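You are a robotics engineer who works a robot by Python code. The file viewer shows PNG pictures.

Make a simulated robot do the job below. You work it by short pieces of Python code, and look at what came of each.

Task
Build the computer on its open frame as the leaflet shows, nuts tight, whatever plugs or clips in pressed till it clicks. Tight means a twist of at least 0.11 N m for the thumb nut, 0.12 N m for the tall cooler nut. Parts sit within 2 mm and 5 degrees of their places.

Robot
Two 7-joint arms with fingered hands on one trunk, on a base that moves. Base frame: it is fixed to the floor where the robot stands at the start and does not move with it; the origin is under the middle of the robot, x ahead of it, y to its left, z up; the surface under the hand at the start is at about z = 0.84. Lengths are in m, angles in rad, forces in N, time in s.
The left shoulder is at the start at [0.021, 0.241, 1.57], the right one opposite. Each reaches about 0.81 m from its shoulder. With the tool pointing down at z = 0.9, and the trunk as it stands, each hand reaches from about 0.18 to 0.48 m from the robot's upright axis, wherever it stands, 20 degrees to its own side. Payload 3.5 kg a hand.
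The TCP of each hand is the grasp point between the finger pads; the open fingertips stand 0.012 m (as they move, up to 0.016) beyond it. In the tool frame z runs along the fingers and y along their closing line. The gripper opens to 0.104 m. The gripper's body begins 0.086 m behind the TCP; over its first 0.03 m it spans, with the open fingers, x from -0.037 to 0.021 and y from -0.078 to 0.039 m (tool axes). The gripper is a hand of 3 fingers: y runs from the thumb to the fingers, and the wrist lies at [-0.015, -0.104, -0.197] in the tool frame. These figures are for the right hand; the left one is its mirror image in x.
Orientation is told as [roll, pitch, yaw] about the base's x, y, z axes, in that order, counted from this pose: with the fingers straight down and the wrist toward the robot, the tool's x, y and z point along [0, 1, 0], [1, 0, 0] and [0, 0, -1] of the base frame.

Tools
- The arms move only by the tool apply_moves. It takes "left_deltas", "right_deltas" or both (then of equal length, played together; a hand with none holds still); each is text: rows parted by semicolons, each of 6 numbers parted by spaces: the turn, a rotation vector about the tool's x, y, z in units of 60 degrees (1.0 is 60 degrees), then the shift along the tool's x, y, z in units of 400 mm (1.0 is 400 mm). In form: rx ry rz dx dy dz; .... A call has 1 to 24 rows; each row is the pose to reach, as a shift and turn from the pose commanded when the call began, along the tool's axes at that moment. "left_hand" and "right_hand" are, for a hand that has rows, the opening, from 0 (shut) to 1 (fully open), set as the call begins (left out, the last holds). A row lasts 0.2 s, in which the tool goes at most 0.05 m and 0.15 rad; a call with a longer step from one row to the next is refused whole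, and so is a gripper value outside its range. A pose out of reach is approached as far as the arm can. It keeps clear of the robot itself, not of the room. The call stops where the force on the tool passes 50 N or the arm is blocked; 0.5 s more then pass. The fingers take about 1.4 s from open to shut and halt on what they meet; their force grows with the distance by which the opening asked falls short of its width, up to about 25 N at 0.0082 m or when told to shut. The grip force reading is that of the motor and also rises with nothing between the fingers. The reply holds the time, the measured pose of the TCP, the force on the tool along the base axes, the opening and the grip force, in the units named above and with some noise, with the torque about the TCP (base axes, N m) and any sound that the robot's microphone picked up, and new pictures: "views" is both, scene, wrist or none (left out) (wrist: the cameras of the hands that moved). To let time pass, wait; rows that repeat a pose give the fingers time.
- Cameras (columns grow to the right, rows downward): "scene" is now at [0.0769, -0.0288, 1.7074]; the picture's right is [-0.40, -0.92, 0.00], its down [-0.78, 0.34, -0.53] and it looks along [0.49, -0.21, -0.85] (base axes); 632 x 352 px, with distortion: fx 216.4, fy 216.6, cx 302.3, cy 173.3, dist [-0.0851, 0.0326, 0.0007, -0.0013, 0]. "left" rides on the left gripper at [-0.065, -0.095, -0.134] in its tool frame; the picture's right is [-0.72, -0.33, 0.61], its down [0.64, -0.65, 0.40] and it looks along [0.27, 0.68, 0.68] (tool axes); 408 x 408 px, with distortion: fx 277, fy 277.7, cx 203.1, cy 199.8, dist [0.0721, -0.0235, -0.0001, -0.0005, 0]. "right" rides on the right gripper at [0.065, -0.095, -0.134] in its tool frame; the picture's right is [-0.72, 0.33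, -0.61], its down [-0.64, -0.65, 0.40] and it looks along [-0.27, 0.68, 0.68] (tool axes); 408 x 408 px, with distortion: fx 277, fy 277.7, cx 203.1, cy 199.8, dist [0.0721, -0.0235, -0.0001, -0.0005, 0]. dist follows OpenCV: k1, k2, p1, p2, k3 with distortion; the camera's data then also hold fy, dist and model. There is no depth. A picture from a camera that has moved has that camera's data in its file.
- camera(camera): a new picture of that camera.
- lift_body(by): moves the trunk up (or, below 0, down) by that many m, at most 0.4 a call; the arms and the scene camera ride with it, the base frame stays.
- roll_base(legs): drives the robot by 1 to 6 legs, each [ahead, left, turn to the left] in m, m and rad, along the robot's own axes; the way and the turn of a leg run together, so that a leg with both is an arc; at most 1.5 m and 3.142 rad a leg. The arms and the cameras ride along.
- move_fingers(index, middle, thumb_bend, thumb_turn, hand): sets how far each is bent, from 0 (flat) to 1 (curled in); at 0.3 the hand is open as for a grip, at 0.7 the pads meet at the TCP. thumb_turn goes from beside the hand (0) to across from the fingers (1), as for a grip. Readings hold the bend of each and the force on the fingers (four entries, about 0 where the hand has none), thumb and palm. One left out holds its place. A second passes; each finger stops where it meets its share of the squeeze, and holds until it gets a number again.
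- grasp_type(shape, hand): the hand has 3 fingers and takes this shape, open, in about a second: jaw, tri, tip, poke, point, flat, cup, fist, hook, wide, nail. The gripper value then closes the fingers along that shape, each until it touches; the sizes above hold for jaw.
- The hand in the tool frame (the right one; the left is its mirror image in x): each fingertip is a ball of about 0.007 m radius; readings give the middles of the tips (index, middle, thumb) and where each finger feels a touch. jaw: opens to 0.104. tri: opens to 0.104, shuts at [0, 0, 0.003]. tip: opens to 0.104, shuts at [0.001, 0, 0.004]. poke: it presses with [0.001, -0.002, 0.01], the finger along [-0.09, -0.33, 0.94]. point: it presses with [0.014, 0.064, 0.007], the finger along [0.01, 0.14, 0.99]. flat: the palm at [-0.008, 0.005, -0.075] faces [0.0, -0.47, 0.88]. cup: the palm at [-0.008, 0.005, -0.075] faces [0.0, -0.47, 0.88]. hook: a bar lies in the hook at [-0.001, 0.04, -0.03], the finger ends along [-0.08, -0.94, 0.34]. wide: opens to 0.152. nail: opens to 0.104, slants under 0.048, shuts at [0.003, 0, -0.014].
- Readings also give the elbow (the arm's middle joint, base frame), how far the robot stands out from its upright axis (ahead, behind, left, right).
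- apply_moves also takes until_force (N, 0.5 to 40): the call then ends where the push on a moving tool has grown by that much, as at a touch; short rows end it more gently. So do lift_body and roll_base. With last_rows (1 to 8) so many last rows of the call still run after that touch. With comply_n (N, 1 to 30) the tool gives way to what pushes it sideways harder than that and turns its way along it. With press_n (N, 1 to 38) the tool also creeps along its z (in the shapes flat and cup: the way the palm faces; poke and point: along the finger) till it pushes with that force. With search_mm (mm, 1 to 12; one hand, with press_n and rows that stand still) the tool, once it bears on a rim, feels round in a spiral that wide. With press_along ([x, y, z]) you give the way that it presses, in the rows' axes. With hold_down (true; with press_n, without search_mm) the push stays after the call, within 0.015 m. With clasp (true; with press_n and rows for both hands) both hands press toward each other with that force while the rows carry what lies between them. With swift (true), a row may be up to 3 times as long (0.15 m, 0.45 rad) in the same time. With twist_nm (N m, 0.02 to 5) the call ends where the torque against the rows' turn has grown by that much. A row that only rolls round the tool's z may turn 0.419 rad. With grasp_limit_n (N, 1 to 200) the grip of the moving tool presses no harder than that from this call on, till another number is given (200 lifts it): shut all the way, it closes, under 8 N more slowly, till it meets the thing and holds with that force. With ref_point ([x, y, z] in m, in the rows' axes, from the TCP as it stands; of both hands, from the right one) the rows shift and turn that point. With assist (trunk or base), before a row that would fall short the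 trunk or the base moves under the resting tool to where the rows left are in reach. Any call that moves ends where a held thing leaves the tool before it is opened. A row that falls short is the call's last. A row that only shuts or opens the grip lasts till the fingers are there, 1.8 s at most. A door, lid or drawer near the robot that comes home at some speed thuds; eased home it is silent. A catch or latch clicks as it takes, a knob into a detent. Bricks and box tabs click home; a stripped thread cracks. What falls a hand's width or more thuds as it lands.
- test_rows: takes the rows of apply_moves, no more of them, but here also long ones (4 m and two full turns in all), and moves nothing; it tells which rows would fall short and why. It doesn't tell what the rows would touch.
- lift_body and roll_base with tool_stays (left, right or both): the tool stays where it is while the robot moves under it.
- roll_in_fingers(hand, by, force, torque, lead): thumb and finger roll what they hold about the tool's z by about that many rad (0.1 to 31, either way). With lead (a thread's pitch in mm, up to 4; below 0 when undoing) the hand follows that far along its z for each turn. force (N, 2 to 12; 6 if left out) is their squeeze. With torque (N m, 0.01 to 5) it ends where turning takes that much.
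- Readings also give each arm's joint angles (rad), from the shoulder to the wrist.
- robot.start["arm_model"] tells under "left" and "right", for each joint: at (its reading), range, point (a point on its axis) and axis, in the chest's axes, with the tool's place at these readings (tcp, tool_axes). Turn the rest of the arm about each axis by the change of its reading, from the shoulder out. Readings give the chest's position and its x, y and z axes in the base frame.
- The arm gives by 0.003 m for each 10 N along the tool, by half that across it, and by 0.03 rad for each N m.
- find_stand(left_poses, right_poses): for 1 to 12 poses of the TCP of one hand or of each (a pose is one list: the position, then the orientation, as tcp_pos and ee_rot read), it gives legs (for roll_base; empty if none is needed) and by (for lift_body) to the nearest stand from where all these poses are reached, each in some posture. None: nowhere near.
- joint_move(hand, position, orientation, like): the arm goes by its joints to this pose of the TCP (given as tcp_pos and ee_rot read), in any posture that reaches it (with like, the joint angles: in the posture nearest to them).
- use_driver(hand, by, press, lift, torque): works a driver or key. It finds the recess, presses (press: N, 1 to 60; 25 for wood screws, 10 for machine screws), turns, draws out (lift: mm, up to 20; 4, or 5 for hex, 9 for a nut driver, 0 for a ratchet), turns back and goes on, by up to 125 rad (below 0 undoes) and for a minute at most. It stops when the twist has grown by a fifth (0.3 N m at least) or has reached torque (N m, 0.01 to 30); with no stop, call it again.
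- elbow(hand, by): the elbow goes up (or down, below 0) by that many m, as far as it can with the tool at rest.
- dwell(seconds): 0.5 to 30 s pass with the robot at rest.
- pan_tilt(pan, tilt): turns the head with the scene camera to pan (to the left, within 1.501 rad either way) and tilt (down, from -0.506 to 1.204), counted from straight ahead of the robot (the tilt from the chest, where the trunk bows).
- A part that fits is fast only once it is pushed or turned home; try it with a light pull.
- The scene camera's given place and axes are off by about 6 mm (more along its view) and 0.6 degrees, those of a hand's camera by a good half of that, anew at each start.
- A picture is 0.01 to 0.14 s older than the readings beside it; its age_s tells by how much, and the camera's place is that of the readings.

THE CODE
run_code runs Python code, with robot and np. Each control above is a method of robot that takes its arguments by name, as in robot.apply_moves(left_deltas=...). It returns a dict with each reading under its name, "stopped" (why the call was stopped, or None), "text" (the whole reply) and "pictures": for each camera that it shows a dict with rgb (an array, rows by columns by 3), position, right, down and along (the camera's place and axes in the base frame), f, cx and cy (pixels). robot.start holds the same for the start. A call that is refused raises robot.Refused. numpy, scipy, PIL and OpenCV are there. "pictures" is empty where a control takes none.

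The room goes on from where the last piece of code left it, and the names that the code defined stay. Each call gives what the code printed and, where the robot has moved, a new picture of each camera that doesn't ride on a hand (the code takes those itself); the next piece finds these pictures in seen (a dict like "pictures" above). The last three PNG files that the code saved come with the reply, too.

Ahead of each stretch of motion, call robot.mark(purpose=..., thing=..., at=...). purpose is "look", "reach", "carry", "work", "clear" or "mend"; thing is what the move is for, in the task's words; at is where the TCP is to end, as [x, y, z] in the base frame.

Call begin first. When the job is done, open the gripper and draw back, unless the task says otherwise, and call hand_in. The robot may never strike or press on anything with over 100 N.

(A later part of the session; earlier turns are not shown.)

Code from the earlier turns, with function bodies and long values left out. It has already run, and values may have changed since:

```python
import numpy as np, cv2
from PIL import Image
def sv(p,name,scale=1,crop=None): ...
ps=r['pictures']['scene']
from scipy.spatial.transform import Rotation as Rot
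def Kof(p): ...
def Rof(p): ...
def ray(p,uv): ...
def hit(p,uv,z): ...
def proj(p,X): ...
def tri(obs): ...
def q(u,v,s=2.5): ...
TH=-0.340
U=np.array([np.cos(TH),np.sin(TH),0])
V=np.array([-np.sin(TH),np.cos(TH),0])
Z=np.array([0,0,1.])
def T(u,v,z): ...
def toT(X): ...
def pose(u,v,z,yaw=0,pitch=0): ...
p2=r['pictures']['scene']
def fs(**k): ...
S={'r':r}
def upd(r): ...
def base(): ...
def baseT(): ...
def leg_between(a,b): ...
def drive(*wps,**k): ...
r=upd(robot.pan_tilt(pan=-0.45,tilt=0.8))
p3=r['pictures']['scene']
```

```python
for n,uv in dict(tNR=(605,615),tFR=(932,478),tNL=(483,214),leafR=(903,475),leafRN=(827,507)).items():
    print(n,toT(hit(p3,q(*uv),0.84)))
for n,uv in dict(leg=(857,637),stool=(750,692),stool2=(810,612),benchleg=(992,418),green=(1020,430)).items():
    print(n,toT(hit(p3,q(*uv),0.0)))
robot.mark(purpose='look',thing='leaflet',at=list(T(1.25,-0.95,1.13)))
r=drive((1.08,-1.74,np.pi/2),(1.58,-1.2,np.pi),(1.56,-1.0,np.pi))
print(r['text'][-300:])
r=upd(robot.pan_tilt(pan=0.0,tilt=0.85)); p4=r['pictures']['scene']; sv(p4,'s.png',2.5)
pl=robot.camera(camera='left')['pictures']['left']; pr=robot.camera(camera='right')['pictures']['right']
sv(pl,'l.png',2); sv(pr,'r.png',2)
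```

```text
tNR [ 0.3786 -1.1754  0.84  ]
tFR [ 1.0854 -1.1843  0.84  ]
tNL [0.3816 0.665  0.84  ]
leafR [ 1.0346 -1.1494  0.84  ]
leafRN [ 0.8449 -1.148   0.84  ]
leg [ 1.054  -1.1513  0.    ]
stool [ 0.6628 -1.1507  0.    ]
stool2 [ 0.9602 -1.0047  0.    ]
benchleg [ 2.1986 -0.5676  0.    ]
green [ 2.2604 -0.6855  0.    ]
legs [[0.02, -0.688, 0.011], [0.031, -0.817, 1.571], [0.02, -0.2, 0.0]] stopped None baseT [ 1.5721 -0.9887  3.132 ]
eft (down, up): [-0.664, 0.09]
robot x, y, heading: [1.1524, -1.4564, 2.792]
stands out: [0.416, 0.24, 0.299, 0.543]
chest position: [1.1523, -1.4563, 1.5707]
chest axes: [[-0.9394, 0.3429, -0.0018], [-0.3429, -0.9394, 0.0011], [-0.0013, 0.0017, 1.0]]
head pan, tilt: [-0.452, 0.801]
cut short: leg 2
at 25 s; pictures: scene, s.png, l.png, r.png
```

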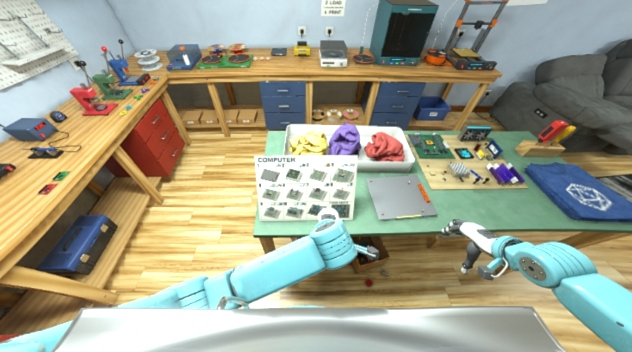

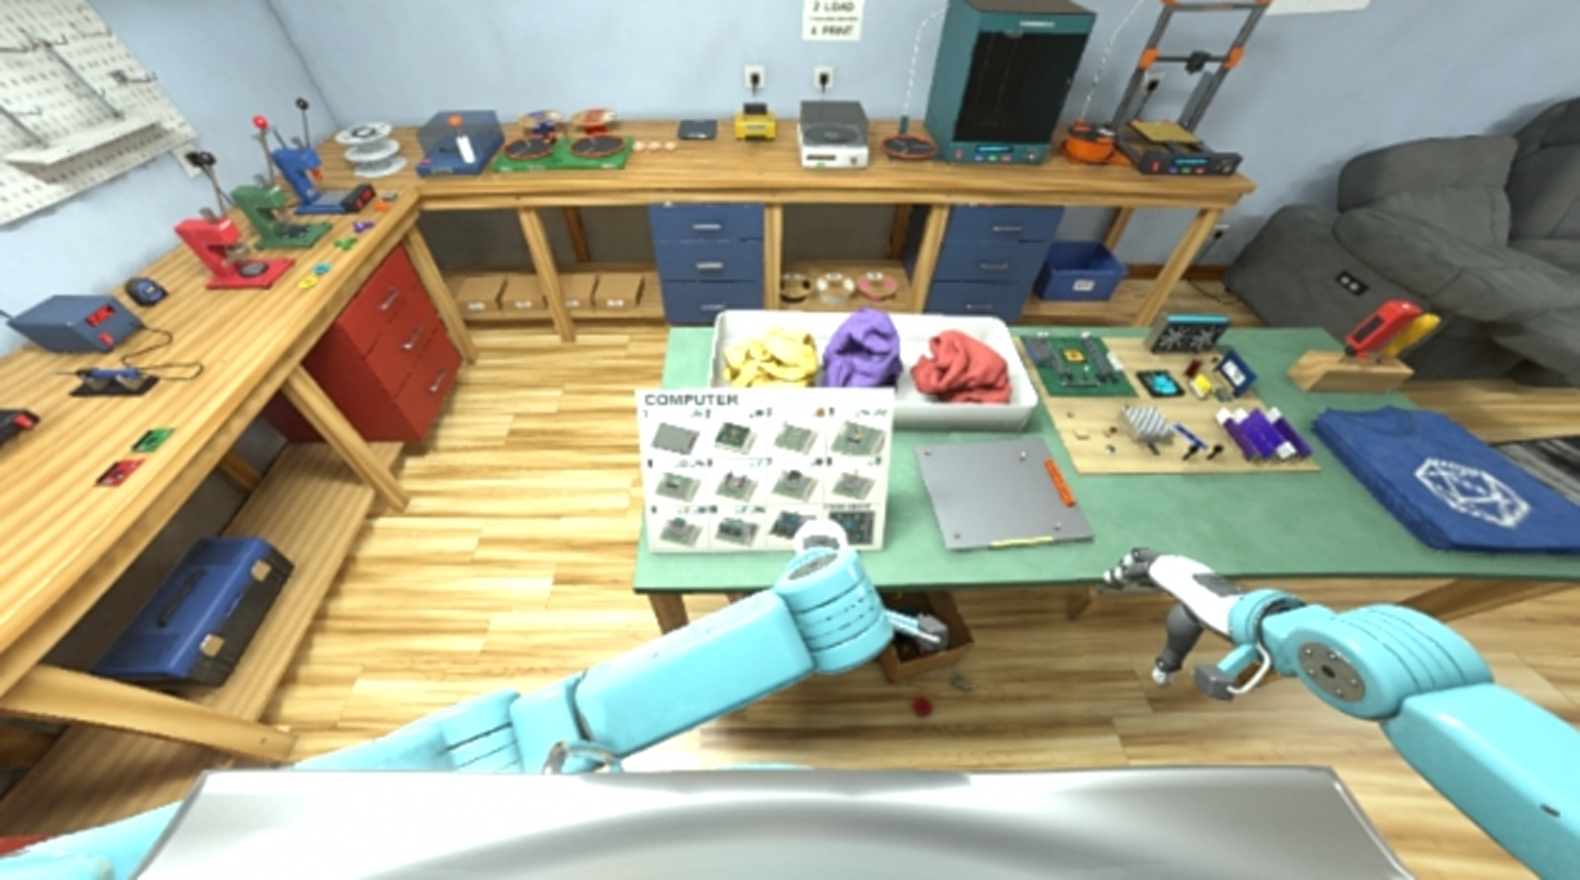

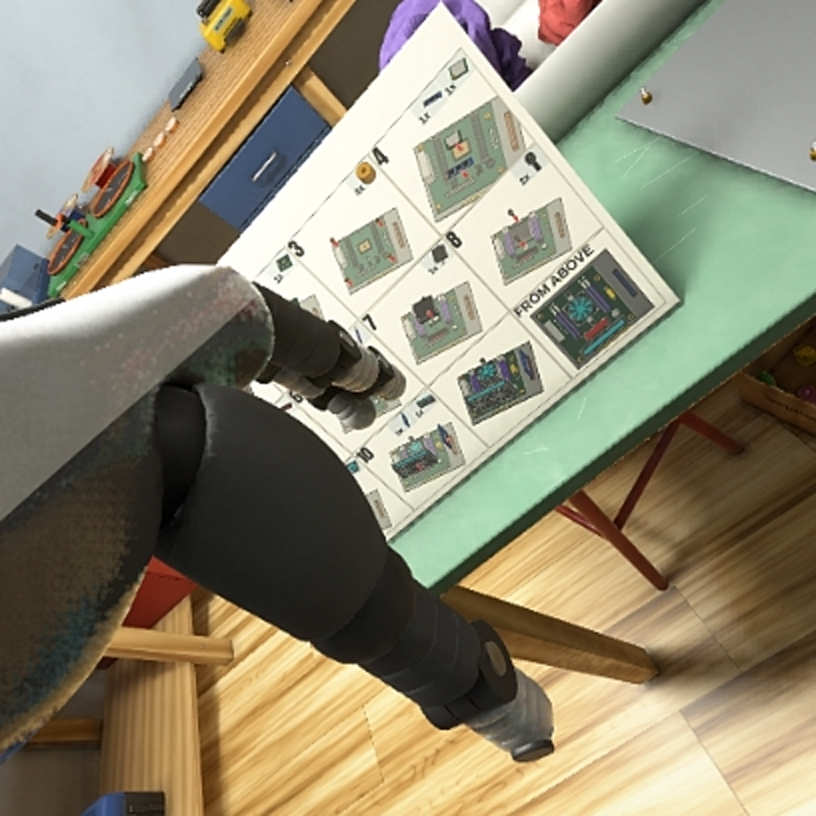

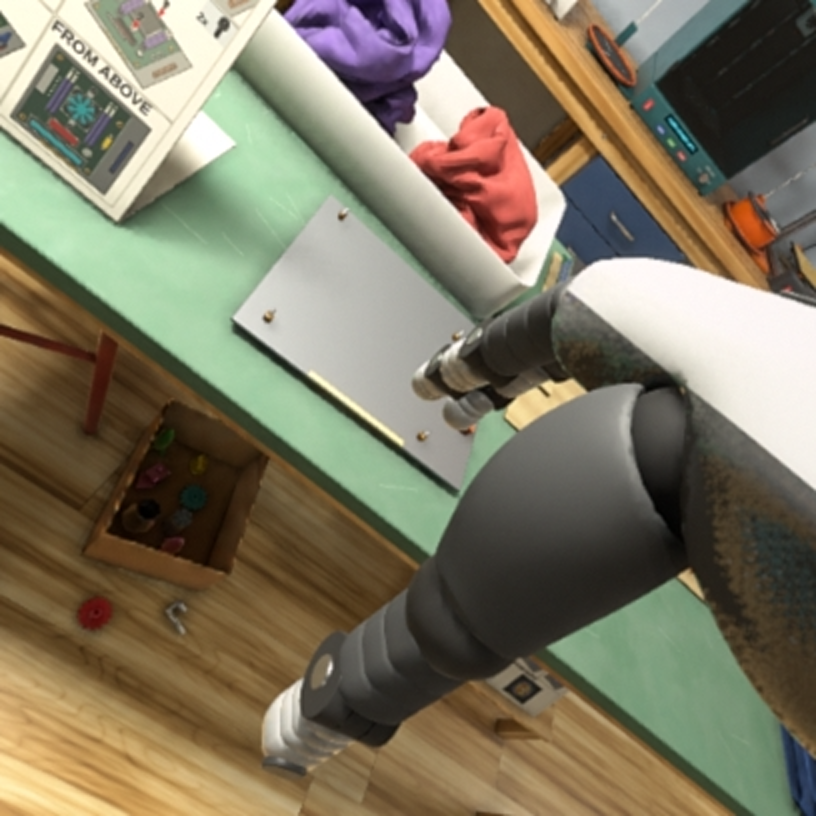

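```python
BR,e=tri([(pl,q(682,302,2)),(pr,q(120,220,2)),(p4,q(883,549))]);print(toT(BR),e)
TR,e=tri([(pl,q(443,3,2)),(p4,q(895,389))]);print(toT(TR),e)
BL=hit(p4,q(650,551),BR[2]);TL=hit(p4,q(636,391),TR[2]);print(toT(BL),toT(TL),np.linalg.norm(BL-BR),np.linalg.norm(TR-BR))
def rect(p,O,ex,ey,w,h,res,interp=cv2.INTER_CUBIC):
    xs=(np.arange(int(w/res))+.5)*res; ys=(np.arange(int(h/res))+.5)*res
    X=O+xs[None,:,None]*ex+ys[:,None,None]*ey
    c=(X-p['position'])@Rof(p); x=c[...,0]/c[...,2]; y=c[...,1]/c[...,2]
    k1,k2,p1,p2_,k3=p['dist']; r2=x*x+y*y; g=1+k1*r2+k2*r2*r2
    xd=x*g+2*p1*x*y+p2_*(r2+2*x*x); yd=y*g+p1*(r2+2*y*y)+2*p2_*x*y
    mu=(p['f']*xd+p['cx']).astype(np.float32); mv=(p.get('fy',p['f'])*yd+p['cy']).astype(np.float32)
    bad=(c[...,2]<0.01)|(r2>3.5); mu[bad]=-10
    return cv2.remap(p['rgb'],mu,mv,interp)
lex=V.copy(); ley=BR-TR; ley-=lex*(ley@lex); LH=np.linalg.norm(ley); ley/=LH; LW=0.39
LO=TR-lex*LW; ln=np.cross(ley,lex); print('normal',toT(ln))
Image.fromarray(rect(pl,LO,lex,ley,LW,LH,0.0003)).save('a.png')
```

```text
[ 1.01   -0.7575  0.8458] [array([-4.7, -4.3]), array([3.7, 0.1]), array([-0.6,  3.3])]
[ 0.8221 -0.7469  1.0845] [array([ 0.4, -0.8]), array([-0.3,  0. ])]
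[ 0.9918 -1.1766  0.8458] [ 0.8221 -1.1847  1.0845] 0.41953779051293955 0.30389366715857635
normal [ 0.7857 -0.      0.6187]
at 25 s; pictures: a.png
```

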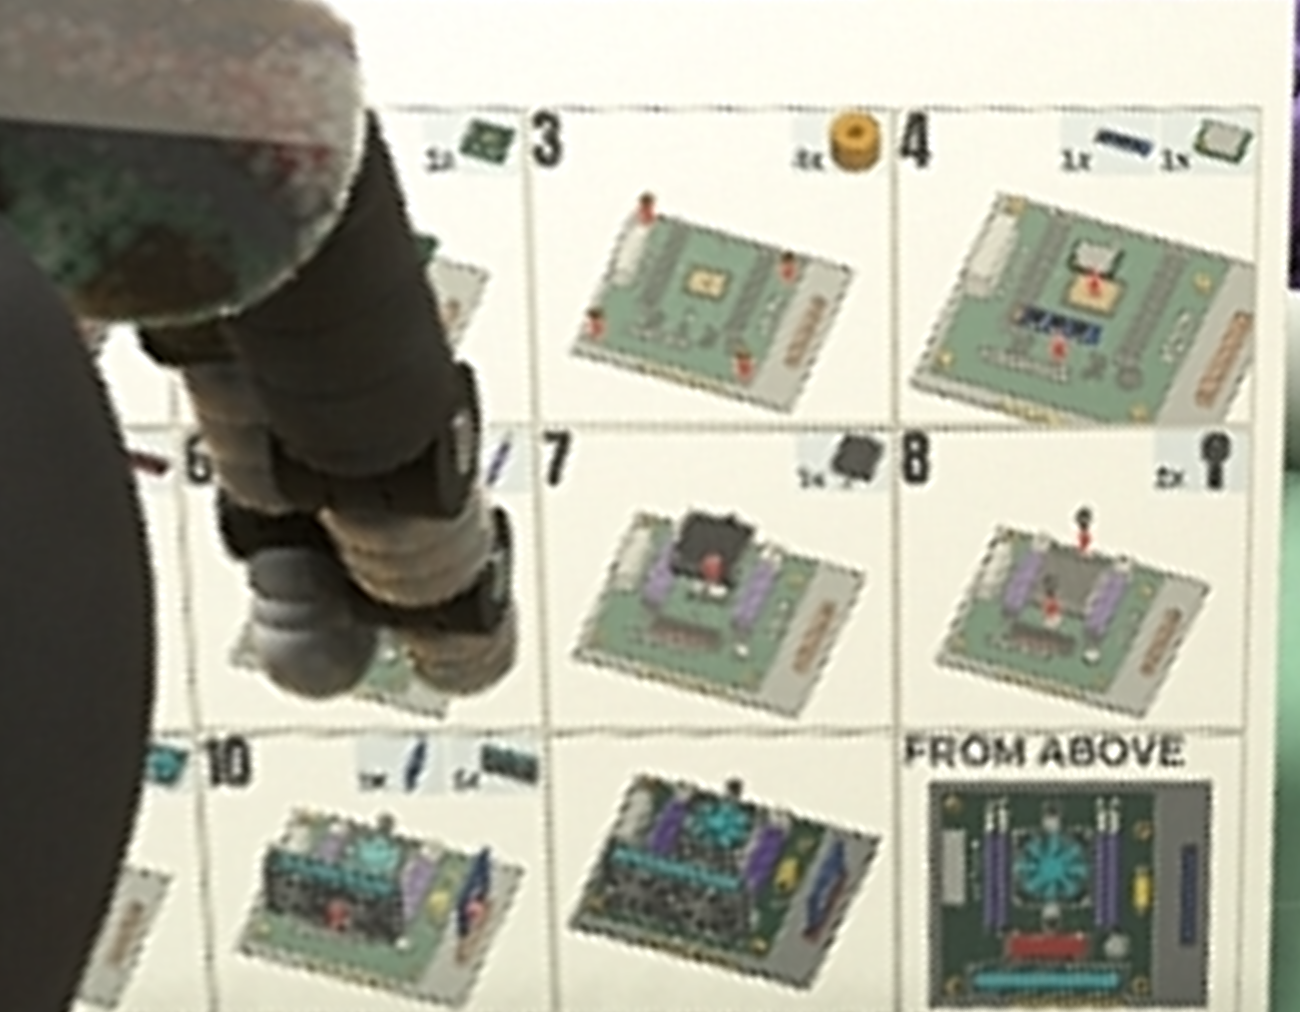

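```python
for n,uv in dict(gear=(922,707),hook=(960,683),boxNL=(893,685),boxNR=(968,655),leg=(1075,615)).items():
    print(n,toT(hit(p4,q(*uv),0.0)))
for n,uv in dict(gear=(95,612),hook=(177,615),stool=(92,432),legR=(500,725)).items():
    print(n,toT(hit(pr,q(*uv,2),0.0)))
for n,uv in dict(edgeL=(634,588),edgeR=(1500,577)).items():
    print(n,toT(hit(p4,q(*uv),0.84)))
R0=np.array([[0,1,0],[1,0,0],[0,0,-1.]])
def e2R(e): return Rot.from_euler('xyz',e).as_matrix()@R0
def R2e(R): return Rot.from_matrix(R@R0.T).as_euler('xyz')
def cur(h): r=S['r']; return np.array(r[h+'_tcp_pos'],float),e2R(r[h+'_ee_rot'])
def RT(yaw=0,pitch=0,roll=0):
    # degrees; yaw 0 = facing -u (robot on far side); pitch>0 = fingertips swing forward; roll about the forward axis
    return Rot.from_euler('xyz',[np.radians(roll),-np.radians(pitch),TH+np.pi+np.radians(yaw)]).as_matrix()@R0
def path_rows(p0,R_0,wps,step=0.04,astep=0.13,n=None,ease=True):
    # wps: list of (p,R); piecewise linear path resampled evenly
    P=[p0]+[w[0] for w in wps]; Rs=[R_0]+[w[1] for w in wps]
    L=[max(np.linalg.norm(P[i+1]-P[i])/step,Rot.from_matrix(Rs[i].T@Rs[i+1]).magnitude()/astep,1e-6) for i in range(len(wps))]
    C=np.r_[0,np.cumsum(L)]
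    N=n or max(1,int(np.ceil(C[-1])))
    out=[]
    for k in range(1,N+1):
        s=C[-1]*k/N; i=min(np.searchsorted(C,s,side='left')-1,len(wps)-1); i=max(i,0); t=(s-C[i])/L[i]
        p=P[i]+(P[i+1]-P[i])*t; R=Rs[i]@Rot.from_rotvec(Rot.from_matrix(Rs[i].T@Rs[i+1]).as_rotvec()*t).as_matrix()
        out.append((p,R))
    return out
def fmt(p0,R_0,poses):
    rows=[]
    for p,R in poses:
        rv=Rot.from_matrix(R_0.T@R).as_rotvec()/(np.pi/3); d=R_0.T@(p-p0)/0.4
        rows.append(' '.join('%.5f'%x for x in np.r_[rv,d]))
    return ';'.join(rows)
def brief(r,h):
    p,R=cur(h)
    extra=[l for l in r['text'].split('\n') if not l.startswith(('left_','right_','time','trunk','robot x','stands','chest','head'))]
    print(h,'T',toT(p),'F',toT(r[h+'_wrist_force']).round(1),'w',r[h+'_gripper_width'],'gf',r[h+'_finger_force'],'| stop:',r['stopped'],'|',' / '.join(extra))
def test(h,wps,**k):
    p0,R_0=cur(h); ps_=path_rows(p0,R_0,wps,**k)
    if len(ps_)>24: ps_=path_rows(p0,R_0,wps,n=24)
    r=robot.test_rows(**{h+'_deltas':fmt(p0,R_0,ps_)}); print('test',h,len(ps_),r['text']); return r
def mv(h,wps,grip=None,step=0.04,astep=0.13,hold=0,n=None,quiet=False,**k):
    p0,R_0=cur(h); ps_=path_rows(p0,R_0,wps,step,astep,n)+[wps[-1]]*hold
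    while ps_:
        ch,ps_=ps_[:24],ps_[24:]
        a={h+'_deltas':fmt(p0,R_0,ch)}
        if grip is not None: a[h+'_hand']=grip
        r=upd(robot.apply_moves(**a,**k))
        if r['stopped']: break
        p0,R_0=ch[-1]
    if not quiet:
        brief(r,h); p,R=cur(h); print('   err mm',(toT(p-wps[-1][0])*1000).round(1),'deg',np.degrees(Rot.from_matrix(R.T@wps[-1][1]).magnitude()).round(2))
    return r
def cam(c): return robot.camera(camera=c)['pictures'][c]
CAMP={'left':np.array([-0.065,-0.095,-0.134]),'right':np.array([0.065,-0.095,-0.134])}
for h,p in (('left',pl),('right',pr)):
    tp,R=cur(h); print(h,R.T@(p['position']-tp),(R.T@Rof(p)).T)
```

```text
gear [ 1.0581 -0.4883  0.    ]
hook [ 0.9926 -0.3564  0.    ]
boxNL [ 0.992  -0.5653  0.    ]
boxNR [ 0.908  -0.3098  0.    ]
leg [0.7887 0.0919 0.    ]
gear [ 1.0865 -0.4933  0.    ]
hook [ 1.018  -0.3584  0.    ]
stool [ 0.8048 -0.7289  0.    ]
legR [0.8134 0.5666 0.    ]
edgeL [ 1.0613 -1.1977  0.84  ]
edgeR [1.0646 0.3679 0.84  ]
left [-0.0657 -0.0948 -0.1327] [[-0.7186 -0.3268  0.6138]
 [ 0.6417 -0.6517  0.4043]
 [ 0.2679  0.6844  0.6781]]
right [ 0.0654 -0.0945 -0.1345] [[-0.7205  0.3247 -0.6127]
 [-0.6387 -0.6549  0.4041]
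 [-0.2701  0.6825  0.6792]]
at 25 s; pictures: none, as the robot has not moved
```

```python
robot.mark(purpose='look',thing='leaflet',at=list(T(1.15,-0.8,1.15)))
r=drive((1.50,-0.85,np.pi))
r=upd(robot.lift_body(by=-0.25,tool_stays='both'))
print(r['text'])
p5=cam('scene'); sv(p5,'s.png',2.5)
pl2=cam('left'); sv(pl2,'l.png',2)
```

```text
legs [[0.073, -0.138, 0.01]] stopped None baseT [ 1.5063 -0.8448  3.138 ]
time: 28.6
left_tcp_pos: [0.8359, -1.1224, 1.1504]
left_ee_rot: [-0.001, 0.001, 2.8]
left_wrist_force: [0.2, 0.2, -0.4]
left_ft_torque: [0.03, 0.0, -0.01]
left_gripper_width: 0.1038
left_finger_force: 0.1
left_shape: jaw
left_bend: [0.3, 0.3, 0.3, 0.97]
left_finger forces: [0.0, 0.1, 0.1, 0.1, 0.1, 0.0]
left_fingertips: [[-0.007, 0.0581, 0.0031], [0.0111, 0.0595, 0.004], [0.0008, -0.0592, 0.0024]]
left_joint angles: [0.482, -0.129, -1.089, 1.93, -0.232, -1.951, 0.993]
left_elbow: [0.9151, -1.4084, 1.201]
left hand out of reach, approached as far as the arm can: row 1
right_tcp_pos: [0.9927, -0.7902, 1.1317]
right_ee_rot: [-0.002, 0.0, 2.804]
right_wrist_force: [-0.2, -0.4, 0.7]
right_ft_torque: [0.01, -0.01, 0.01]
right_gripper_width: 0.1036
right_finger_force: 0.0
right_shape: jaw
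right_bend: [0.3, 0.3, 0.3, 0.97]
right_finger forces: [0.0, 0.0, 0.1, 0.1, 0.0, 0.0]
right_fingertips: [[0.0058, 0.0581, 0.0033], [-0.0106, 0.0592, 0.0039], [0.0001, -0.0589, 0.0026]]
right_joint angles: [-0.801, 0.944, 0.62, 2.262, 0.887, -1.0, 0.304]
right_elbow: [1.3692, -0.8582, 1.3285]
trunk travel left (down, up): [-0.552, 0.202]
robot x, y, heading: [1.1383, -1.299, 2.798]
stands out: [0.416, 0.24, 0.3, 0.565]
chest position: [1.128, -1.2971, 1.4587]
chest axes: [[-0.9427, 0.3335, -0.0116], [-0.3336, -0.9427, 0.0], [-0.0109, 0.0039, 0.9999]]
head pan, tilt: [-0.002, 0.85]
at 29 s; pictures: scene, s.png, l.png
```

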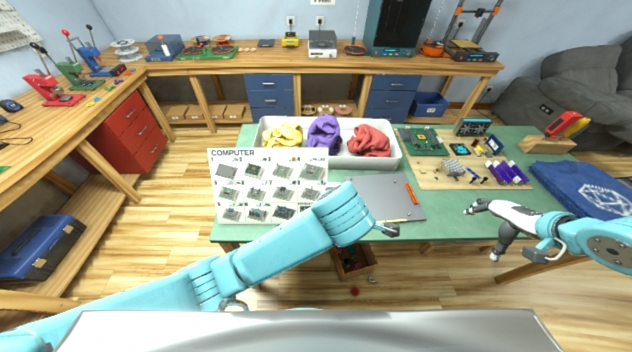

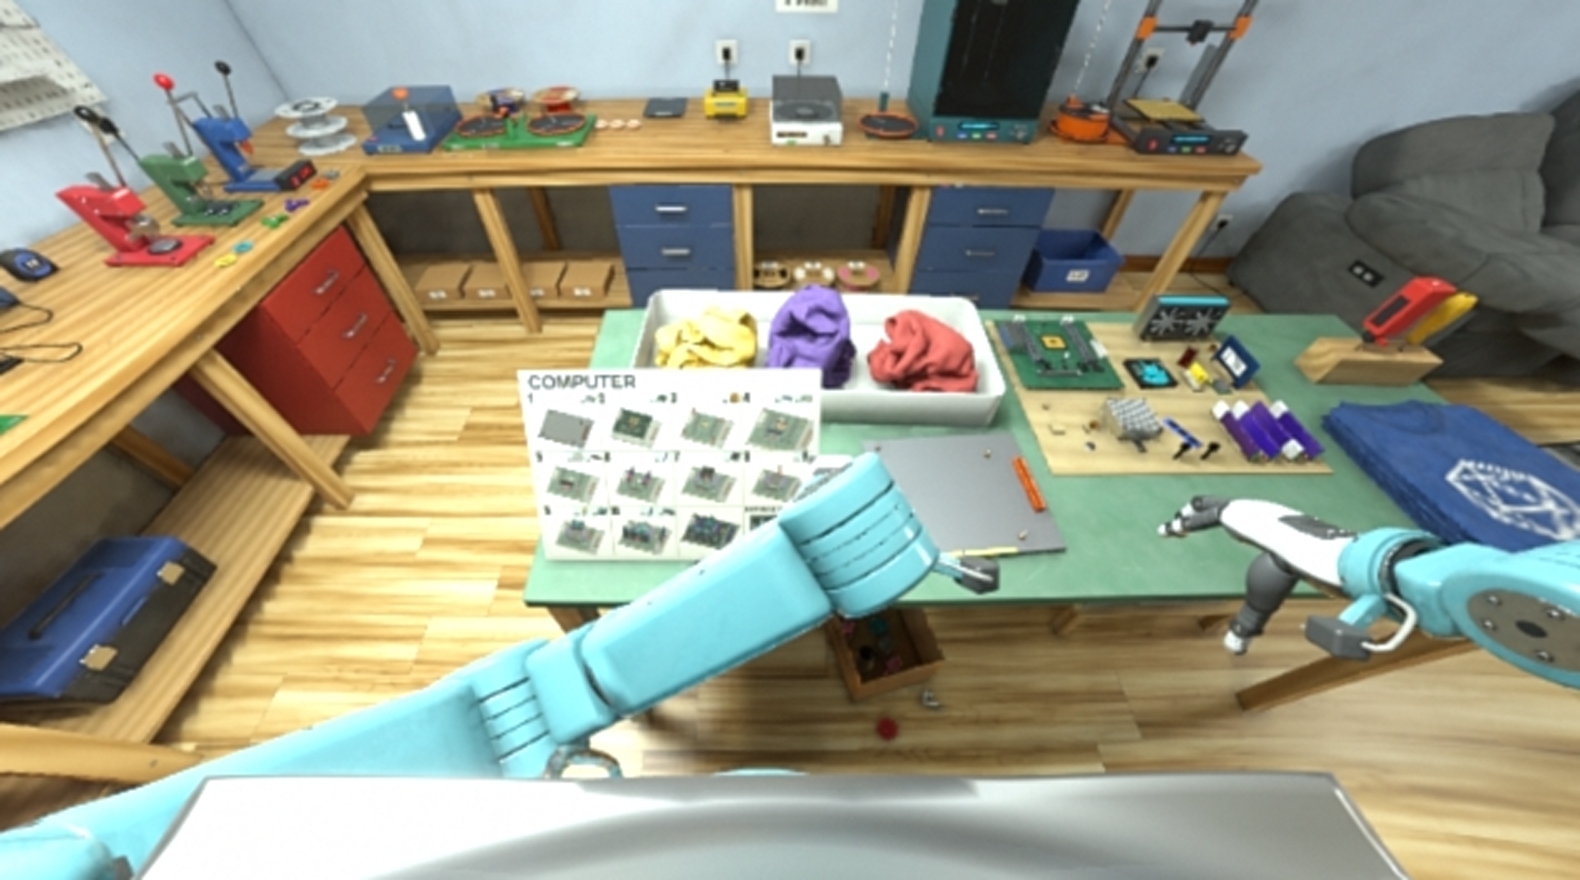

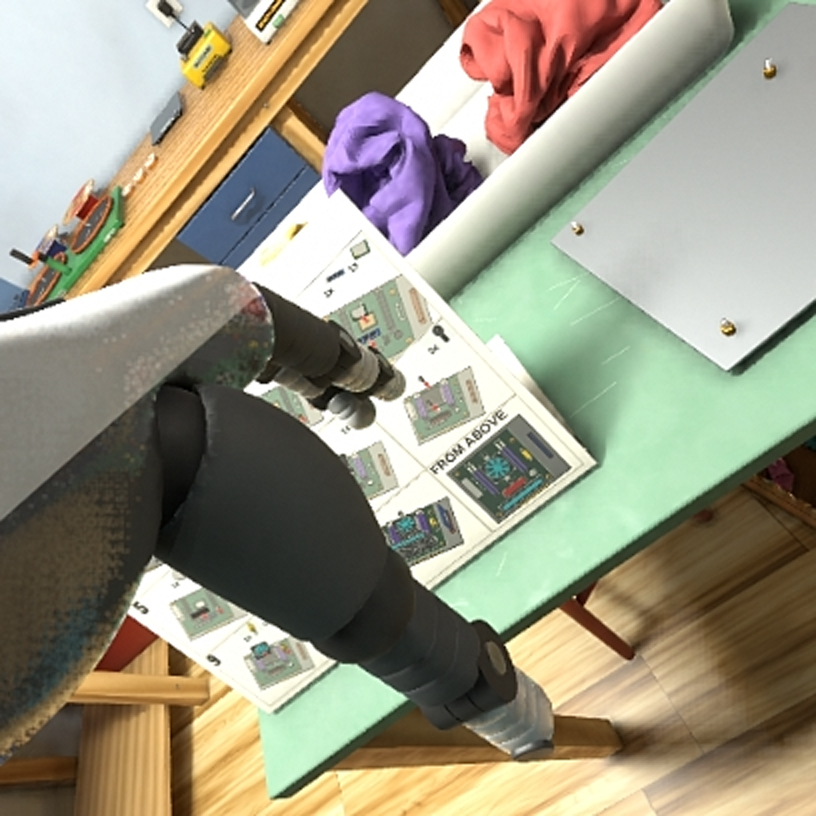

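```python
BR,e=tri([(pl,q(682,302,2)),(pl2,q(600,463,2))]);print(toT(BR),e)
print(toT(hit(pl,q(682,302,2),0.843)),toT(hit(pl2,q(600,463,2),0.843)),toT(hit(pl2,q(270,712,2),0.843)))
for a,b in [((443,3),(333,177)),((460,69),(360,249)),((533,160),(441,333)),((580,311),(498,468))]:
    X,e=tri([(pl,q(*a,2)),(pl2,q(*b,2))]);print(toT(X),e)
print(toT(hit(pl2,q(275,797,2),0.84)),toT(hit(pl2,q(810,420,2),0.84)))
```

```text
[ 1.0199 -0.7573  0.8413] [array([0., 0.]), array([-0., -0.])]
[ 1.021  -0.7577  0.843 ] [ 1.0208 -0.7571  0.843 ] [ 1.0183 -1.1782  0.843 ]
[ 0.8606 -0.7571  1.1038] [array([-2.2, -2.2]), array([2.5, 2. ])]
[ 0.8938 -0.7772  1.0723] [array([-0.2, -0.2]), array([0.2, 0.1])]
[ 0.9366 -0.777   0.9975] [array([0.2, 0.1]), array([-0.2, -0.1])]
[ 0.9912 -0.8234  0.8866] [array([0., 0.]), array([-0., -0.])]
[ 1.0883 -1.19    0.84  ] [ 1.0856 -0.6283  0.84  ]
at 29 s; pictures: none, as the robot has not moved
```

```python
lex=V.copy(); ley=0.49*U-0.8717*Z; ln=0.8717*U+0.49*Z; LW,LH=0.42,0.297
LO=T(1.020,-1.178,0.842)-ley*LH
CAMR={h:(cur(h)[1].T@Rof(p)) for h,p in (('left',pl2),('right',cam('right')))}
def fakecam(h,p,R):
    M=R@CAMR[h]; d=dict(pl); d.update(position=p+R@CAMP[h],right=M[:,0],down=M[:,1],along=M[:,2]); return d
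def readpose(x,y,R,px=(285,175),clear=0.04):
    c=fakecam('left',np.zeros(3),R); d=ray(c,px)[0]; X=LO+x*lex+y*ley
    # tcp = X - s*d - c.pos
    s=(clear+c['position']@ln)/(-(d@ln)); return X-s*d-c['position'],s
Rr=RT(18,36)
for x,y in [(0.35,0.2),(0.35,0.1),(0.2,0.1),(0.07,0.1),(0.07,0.2),(0.2,0.2)]:
    p,s=readpose(x,y,Rr); print(x,y,toT(p),s)
    c=fakecam('left',p,Rr); print(proj(c,[LO+(x+a)*lex+(y+b)*ley for a,b in [(-.06,-.07),(.06,-.07),(.06,.07),(-.06,.07)]]).round().tolist())
seq=[(0.36,0.215),(0.35,0.10),(0.2,0.10),(0.06,0.10),(0.06,0.215),(0.2,0.215)]
test('left',[(readpose(x,y,Rr)[0],Rr) for x,y in seq])
```

```text
0.35 0.2 [ 1.0188 -0.8811  0.9258] 0.19044242772913592
[[183.0, 147.0], [308.0, 18.0], [479.0, 227.0], [268.0, 307.0]]
0.35 0.1 [ 0.9698 -0.8811  1.013 ] 0.19044242772913592
[[183.0, 147.0], [308.0, 18.0], [479.0, 227.0], [268.0, 307.0]]
0.2 0.1 [ 0.9698 -1.0311  1.013 ] 0.19044242772913592
[[183.0, 147.0], [308.0, 18.0], [479.0, 227.0], [268.0, 307.0]]
0.07 0.1 [ 0.9698 -1.1611  1.013 ] 0.19044242772913592
[[183.0, 147.0], [308.0, 18.0], [479.0, 227.0], [268.0, 307.0]]
0.07 0.2 [ 1.0188 -1.1611  0.9258] 0.19044242772913592
[[183.0, 147.0], [308.0, 18.0], [479.0, 227.0], [268.0, 307.0]]
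0.2 0.2 [ 1.0188 -1.0311  0.9258] 0.19044242772913592
[[183.0, 147.0], [308.0, 18.0], [479.0, 227.0], [268.0, 307.0]]
test left 24 every row is in reach
left fingertips at the last pose, as now bent (base frame): [[0.574, -1.307, 0.943], [0.572, -1.324, 0.943], [0.669, -1.315, 0.875]]
at 29 s; pictures: scene
```

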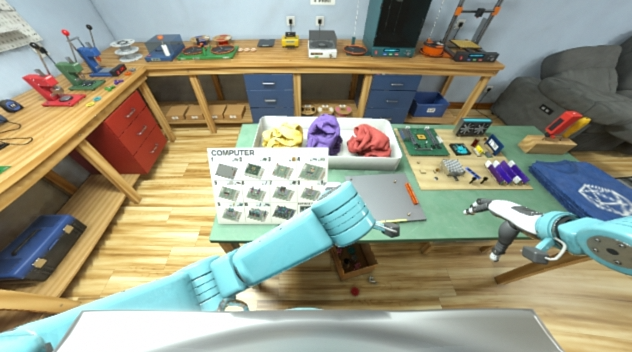

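```python
def camavg(c,n=4):
    ps_=[cam(c) for _ in range(n)]; p=dict(ps_[-1]); p['rgb']=np.clip(np.mean([x['rgb'].astype(float) for x in ps_],0)+.5,0,255).astype(np.uint8)
    for k in ('position','right','down','along'): p[k]=np.mean([x[k] for x in ps_],0)
    return p
LV={}
def readat(x,y):
    p,s=readpose(x,y,Rr); robot.mark(purpose='look',thing='leaflet',at=list(p))
    mv('left',[(p,Rr)],grip=0.05,step=0.035,astep=0.1)
    c=camavg('left'); LV[(x,y)]=c; return c
def showleaf(c,x0,y0,w,h,name,res=0.00018):
    Image.fromarray(rect(c,LO+x0*lex+y0*ley,lex,ley,w,h,res,cv2.INTER_LANCZOS4)).save(name)
c=readat(0.33,0.11); sv(c,'l.png',2); showleaf(c,0.2,0.02,0.22,0.19,'a.png')
```

```text
left T [ 0.9755 -0.9003  1.0037] F [ 0.   0.  -0.5] w 0.0074 gf 3.7 | stop: None | left joints allow a turn about the tool's z of: [2.094, -0.524]
   err mm [ 0.8  0.7 -0.6] deg 0.34
at 31 s; pictures: scene, l.png, a.png
```

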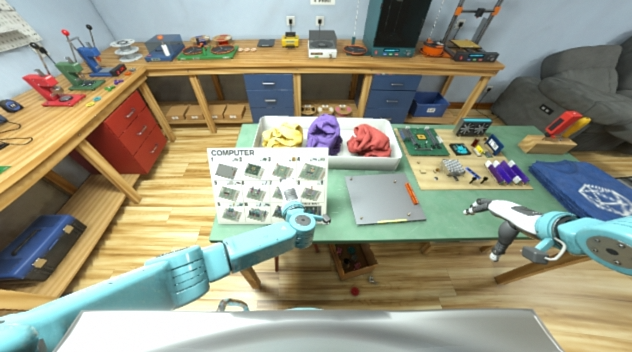

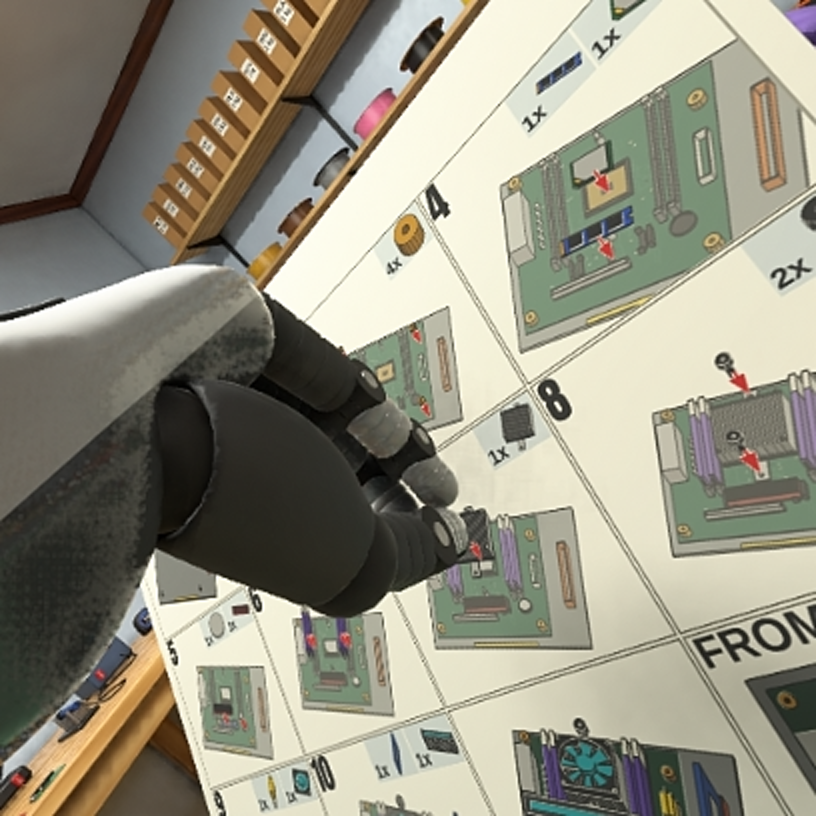

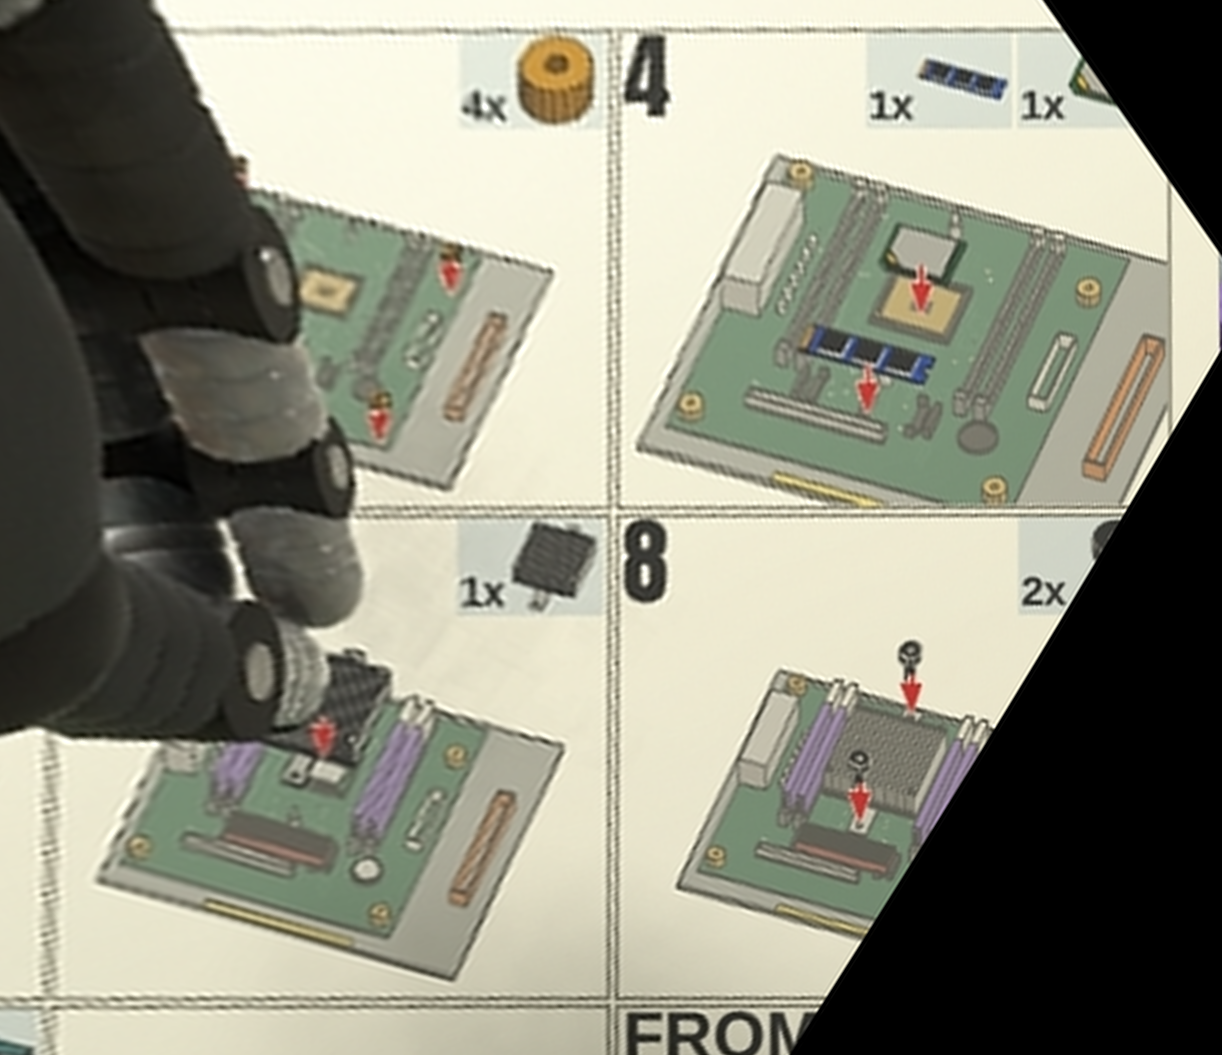

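```python
showleaf(c,0.31,0.04,0.11,0.08,'a.png',0.0001)
c=readat(0.125,0.125); showleaf(c,0.07,0.02,0.17,0.2,'b.png')
c=readat(0.035,0.17); showleaf(c,0.0,0.07,0.15,0.22,'c.png')
```

```text
left T [ 0.9783 -1.1084  0.9899] F [0.1 0.4 0. ] w 0.0039 gf 0.1 | stop: None | left joints allow a turn about the tool's z of: [5.76, -2.793]
   err mm [-3.7 -2.3 -1.3] deg 0.25
left T [ 1.0003 -1.1951  0.9502] F [ 0.5  0.7 -0.1] w 0.0039 gf 0.0 | stop: None | left joints allow a turn about the tool's z of: [1.92, -5.061]
   err mm [-3.7  1.  -1.8] deg 0.72
at 33 s; pictures: scene, a.png, b.png, c.png
```

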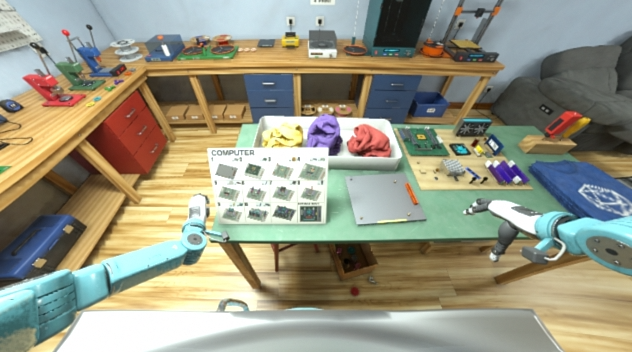

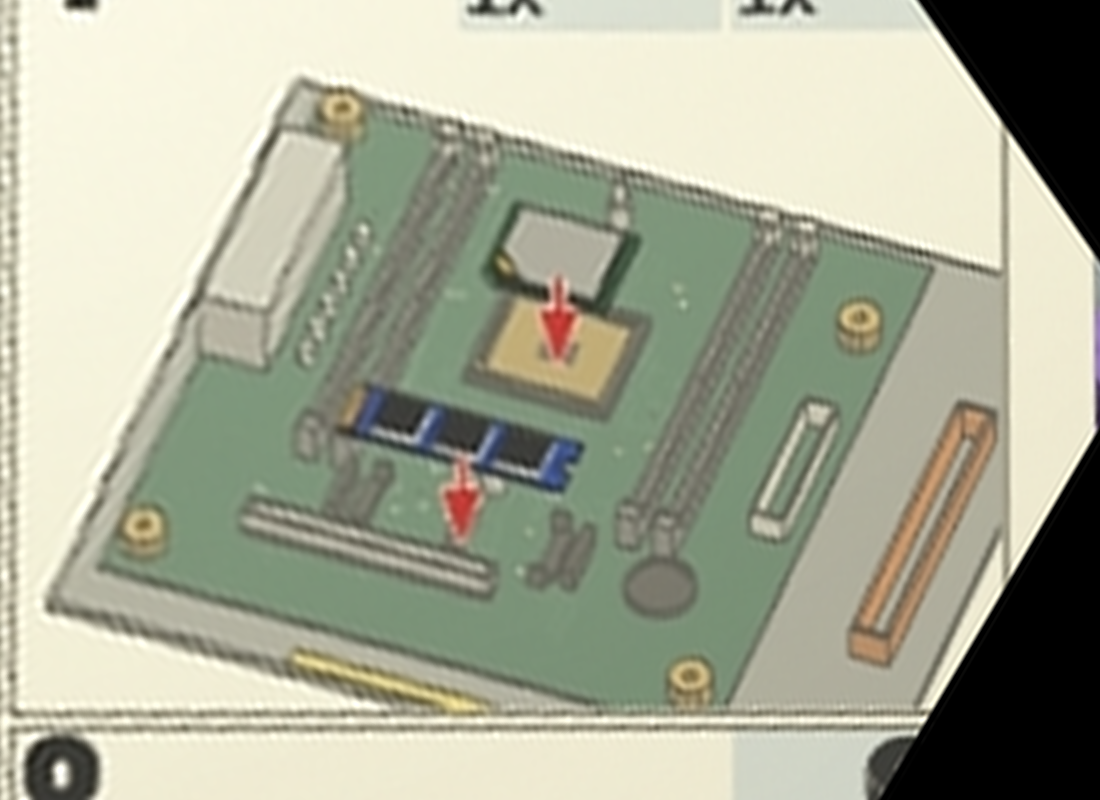

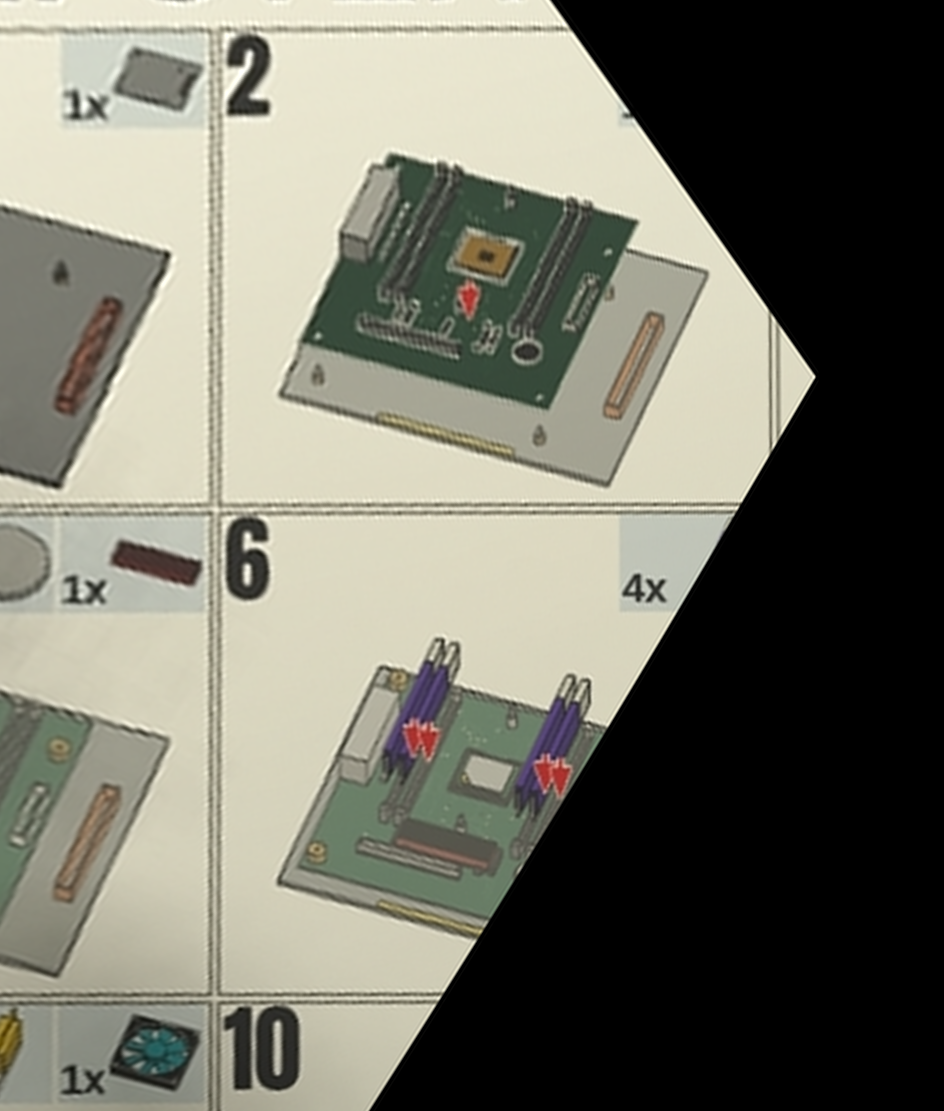

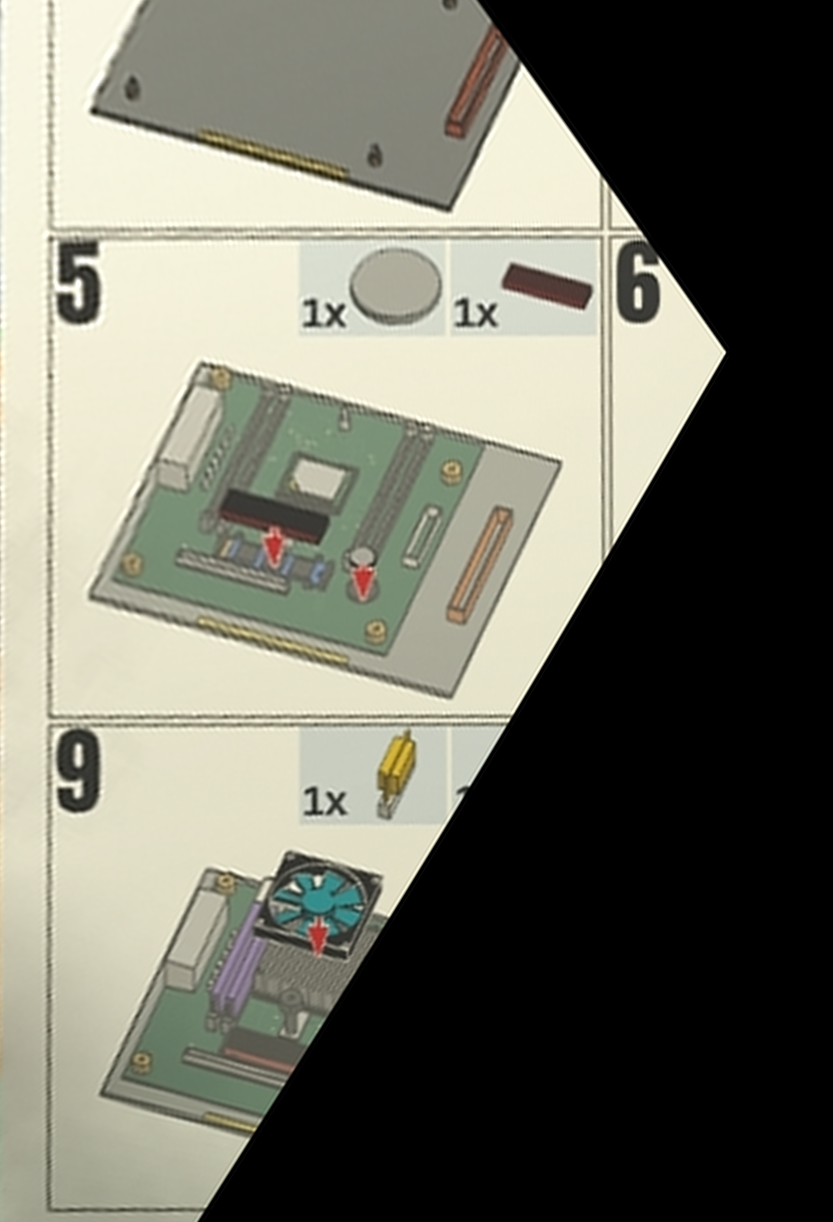

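```python
c=readat(0.135,0.235); showleaf(c,0.01,0.19,0.21,0.105,'a.png',0.00014)
c=readat(0.345,0.235); showleaf(c,0.21,0.19,0.21,0.105,'b.png',0.00014)
```

```text
left T [ 1.0386 -1.0978  0.8966] F [ 1.1 -0.   0.1] w 0.0039 gf 0.1 | stop: None | left joints allow a turn about the tool's z of: [5.76, -2.269]
   err mm [ 2.6 -1.7  1.3] deg 0.43
left T [ 1.0366 -0.9014  0.8977] F [ 0.5  0.5 -0.6] w 0.0039 gf 0.1 | stop: None | left hand out of reach, approached as far as the arm can: row 7 (row 7: the arm would meet the robot's body; short by 0.016 m and 0.0 rad) / left joints allow a turn about the tool's z of: [2.094, 0.0]
   err mm [  0.6 -15.4   2.4] deg 0.49
at 37 s; pictures: scene, a.png, b.png
```

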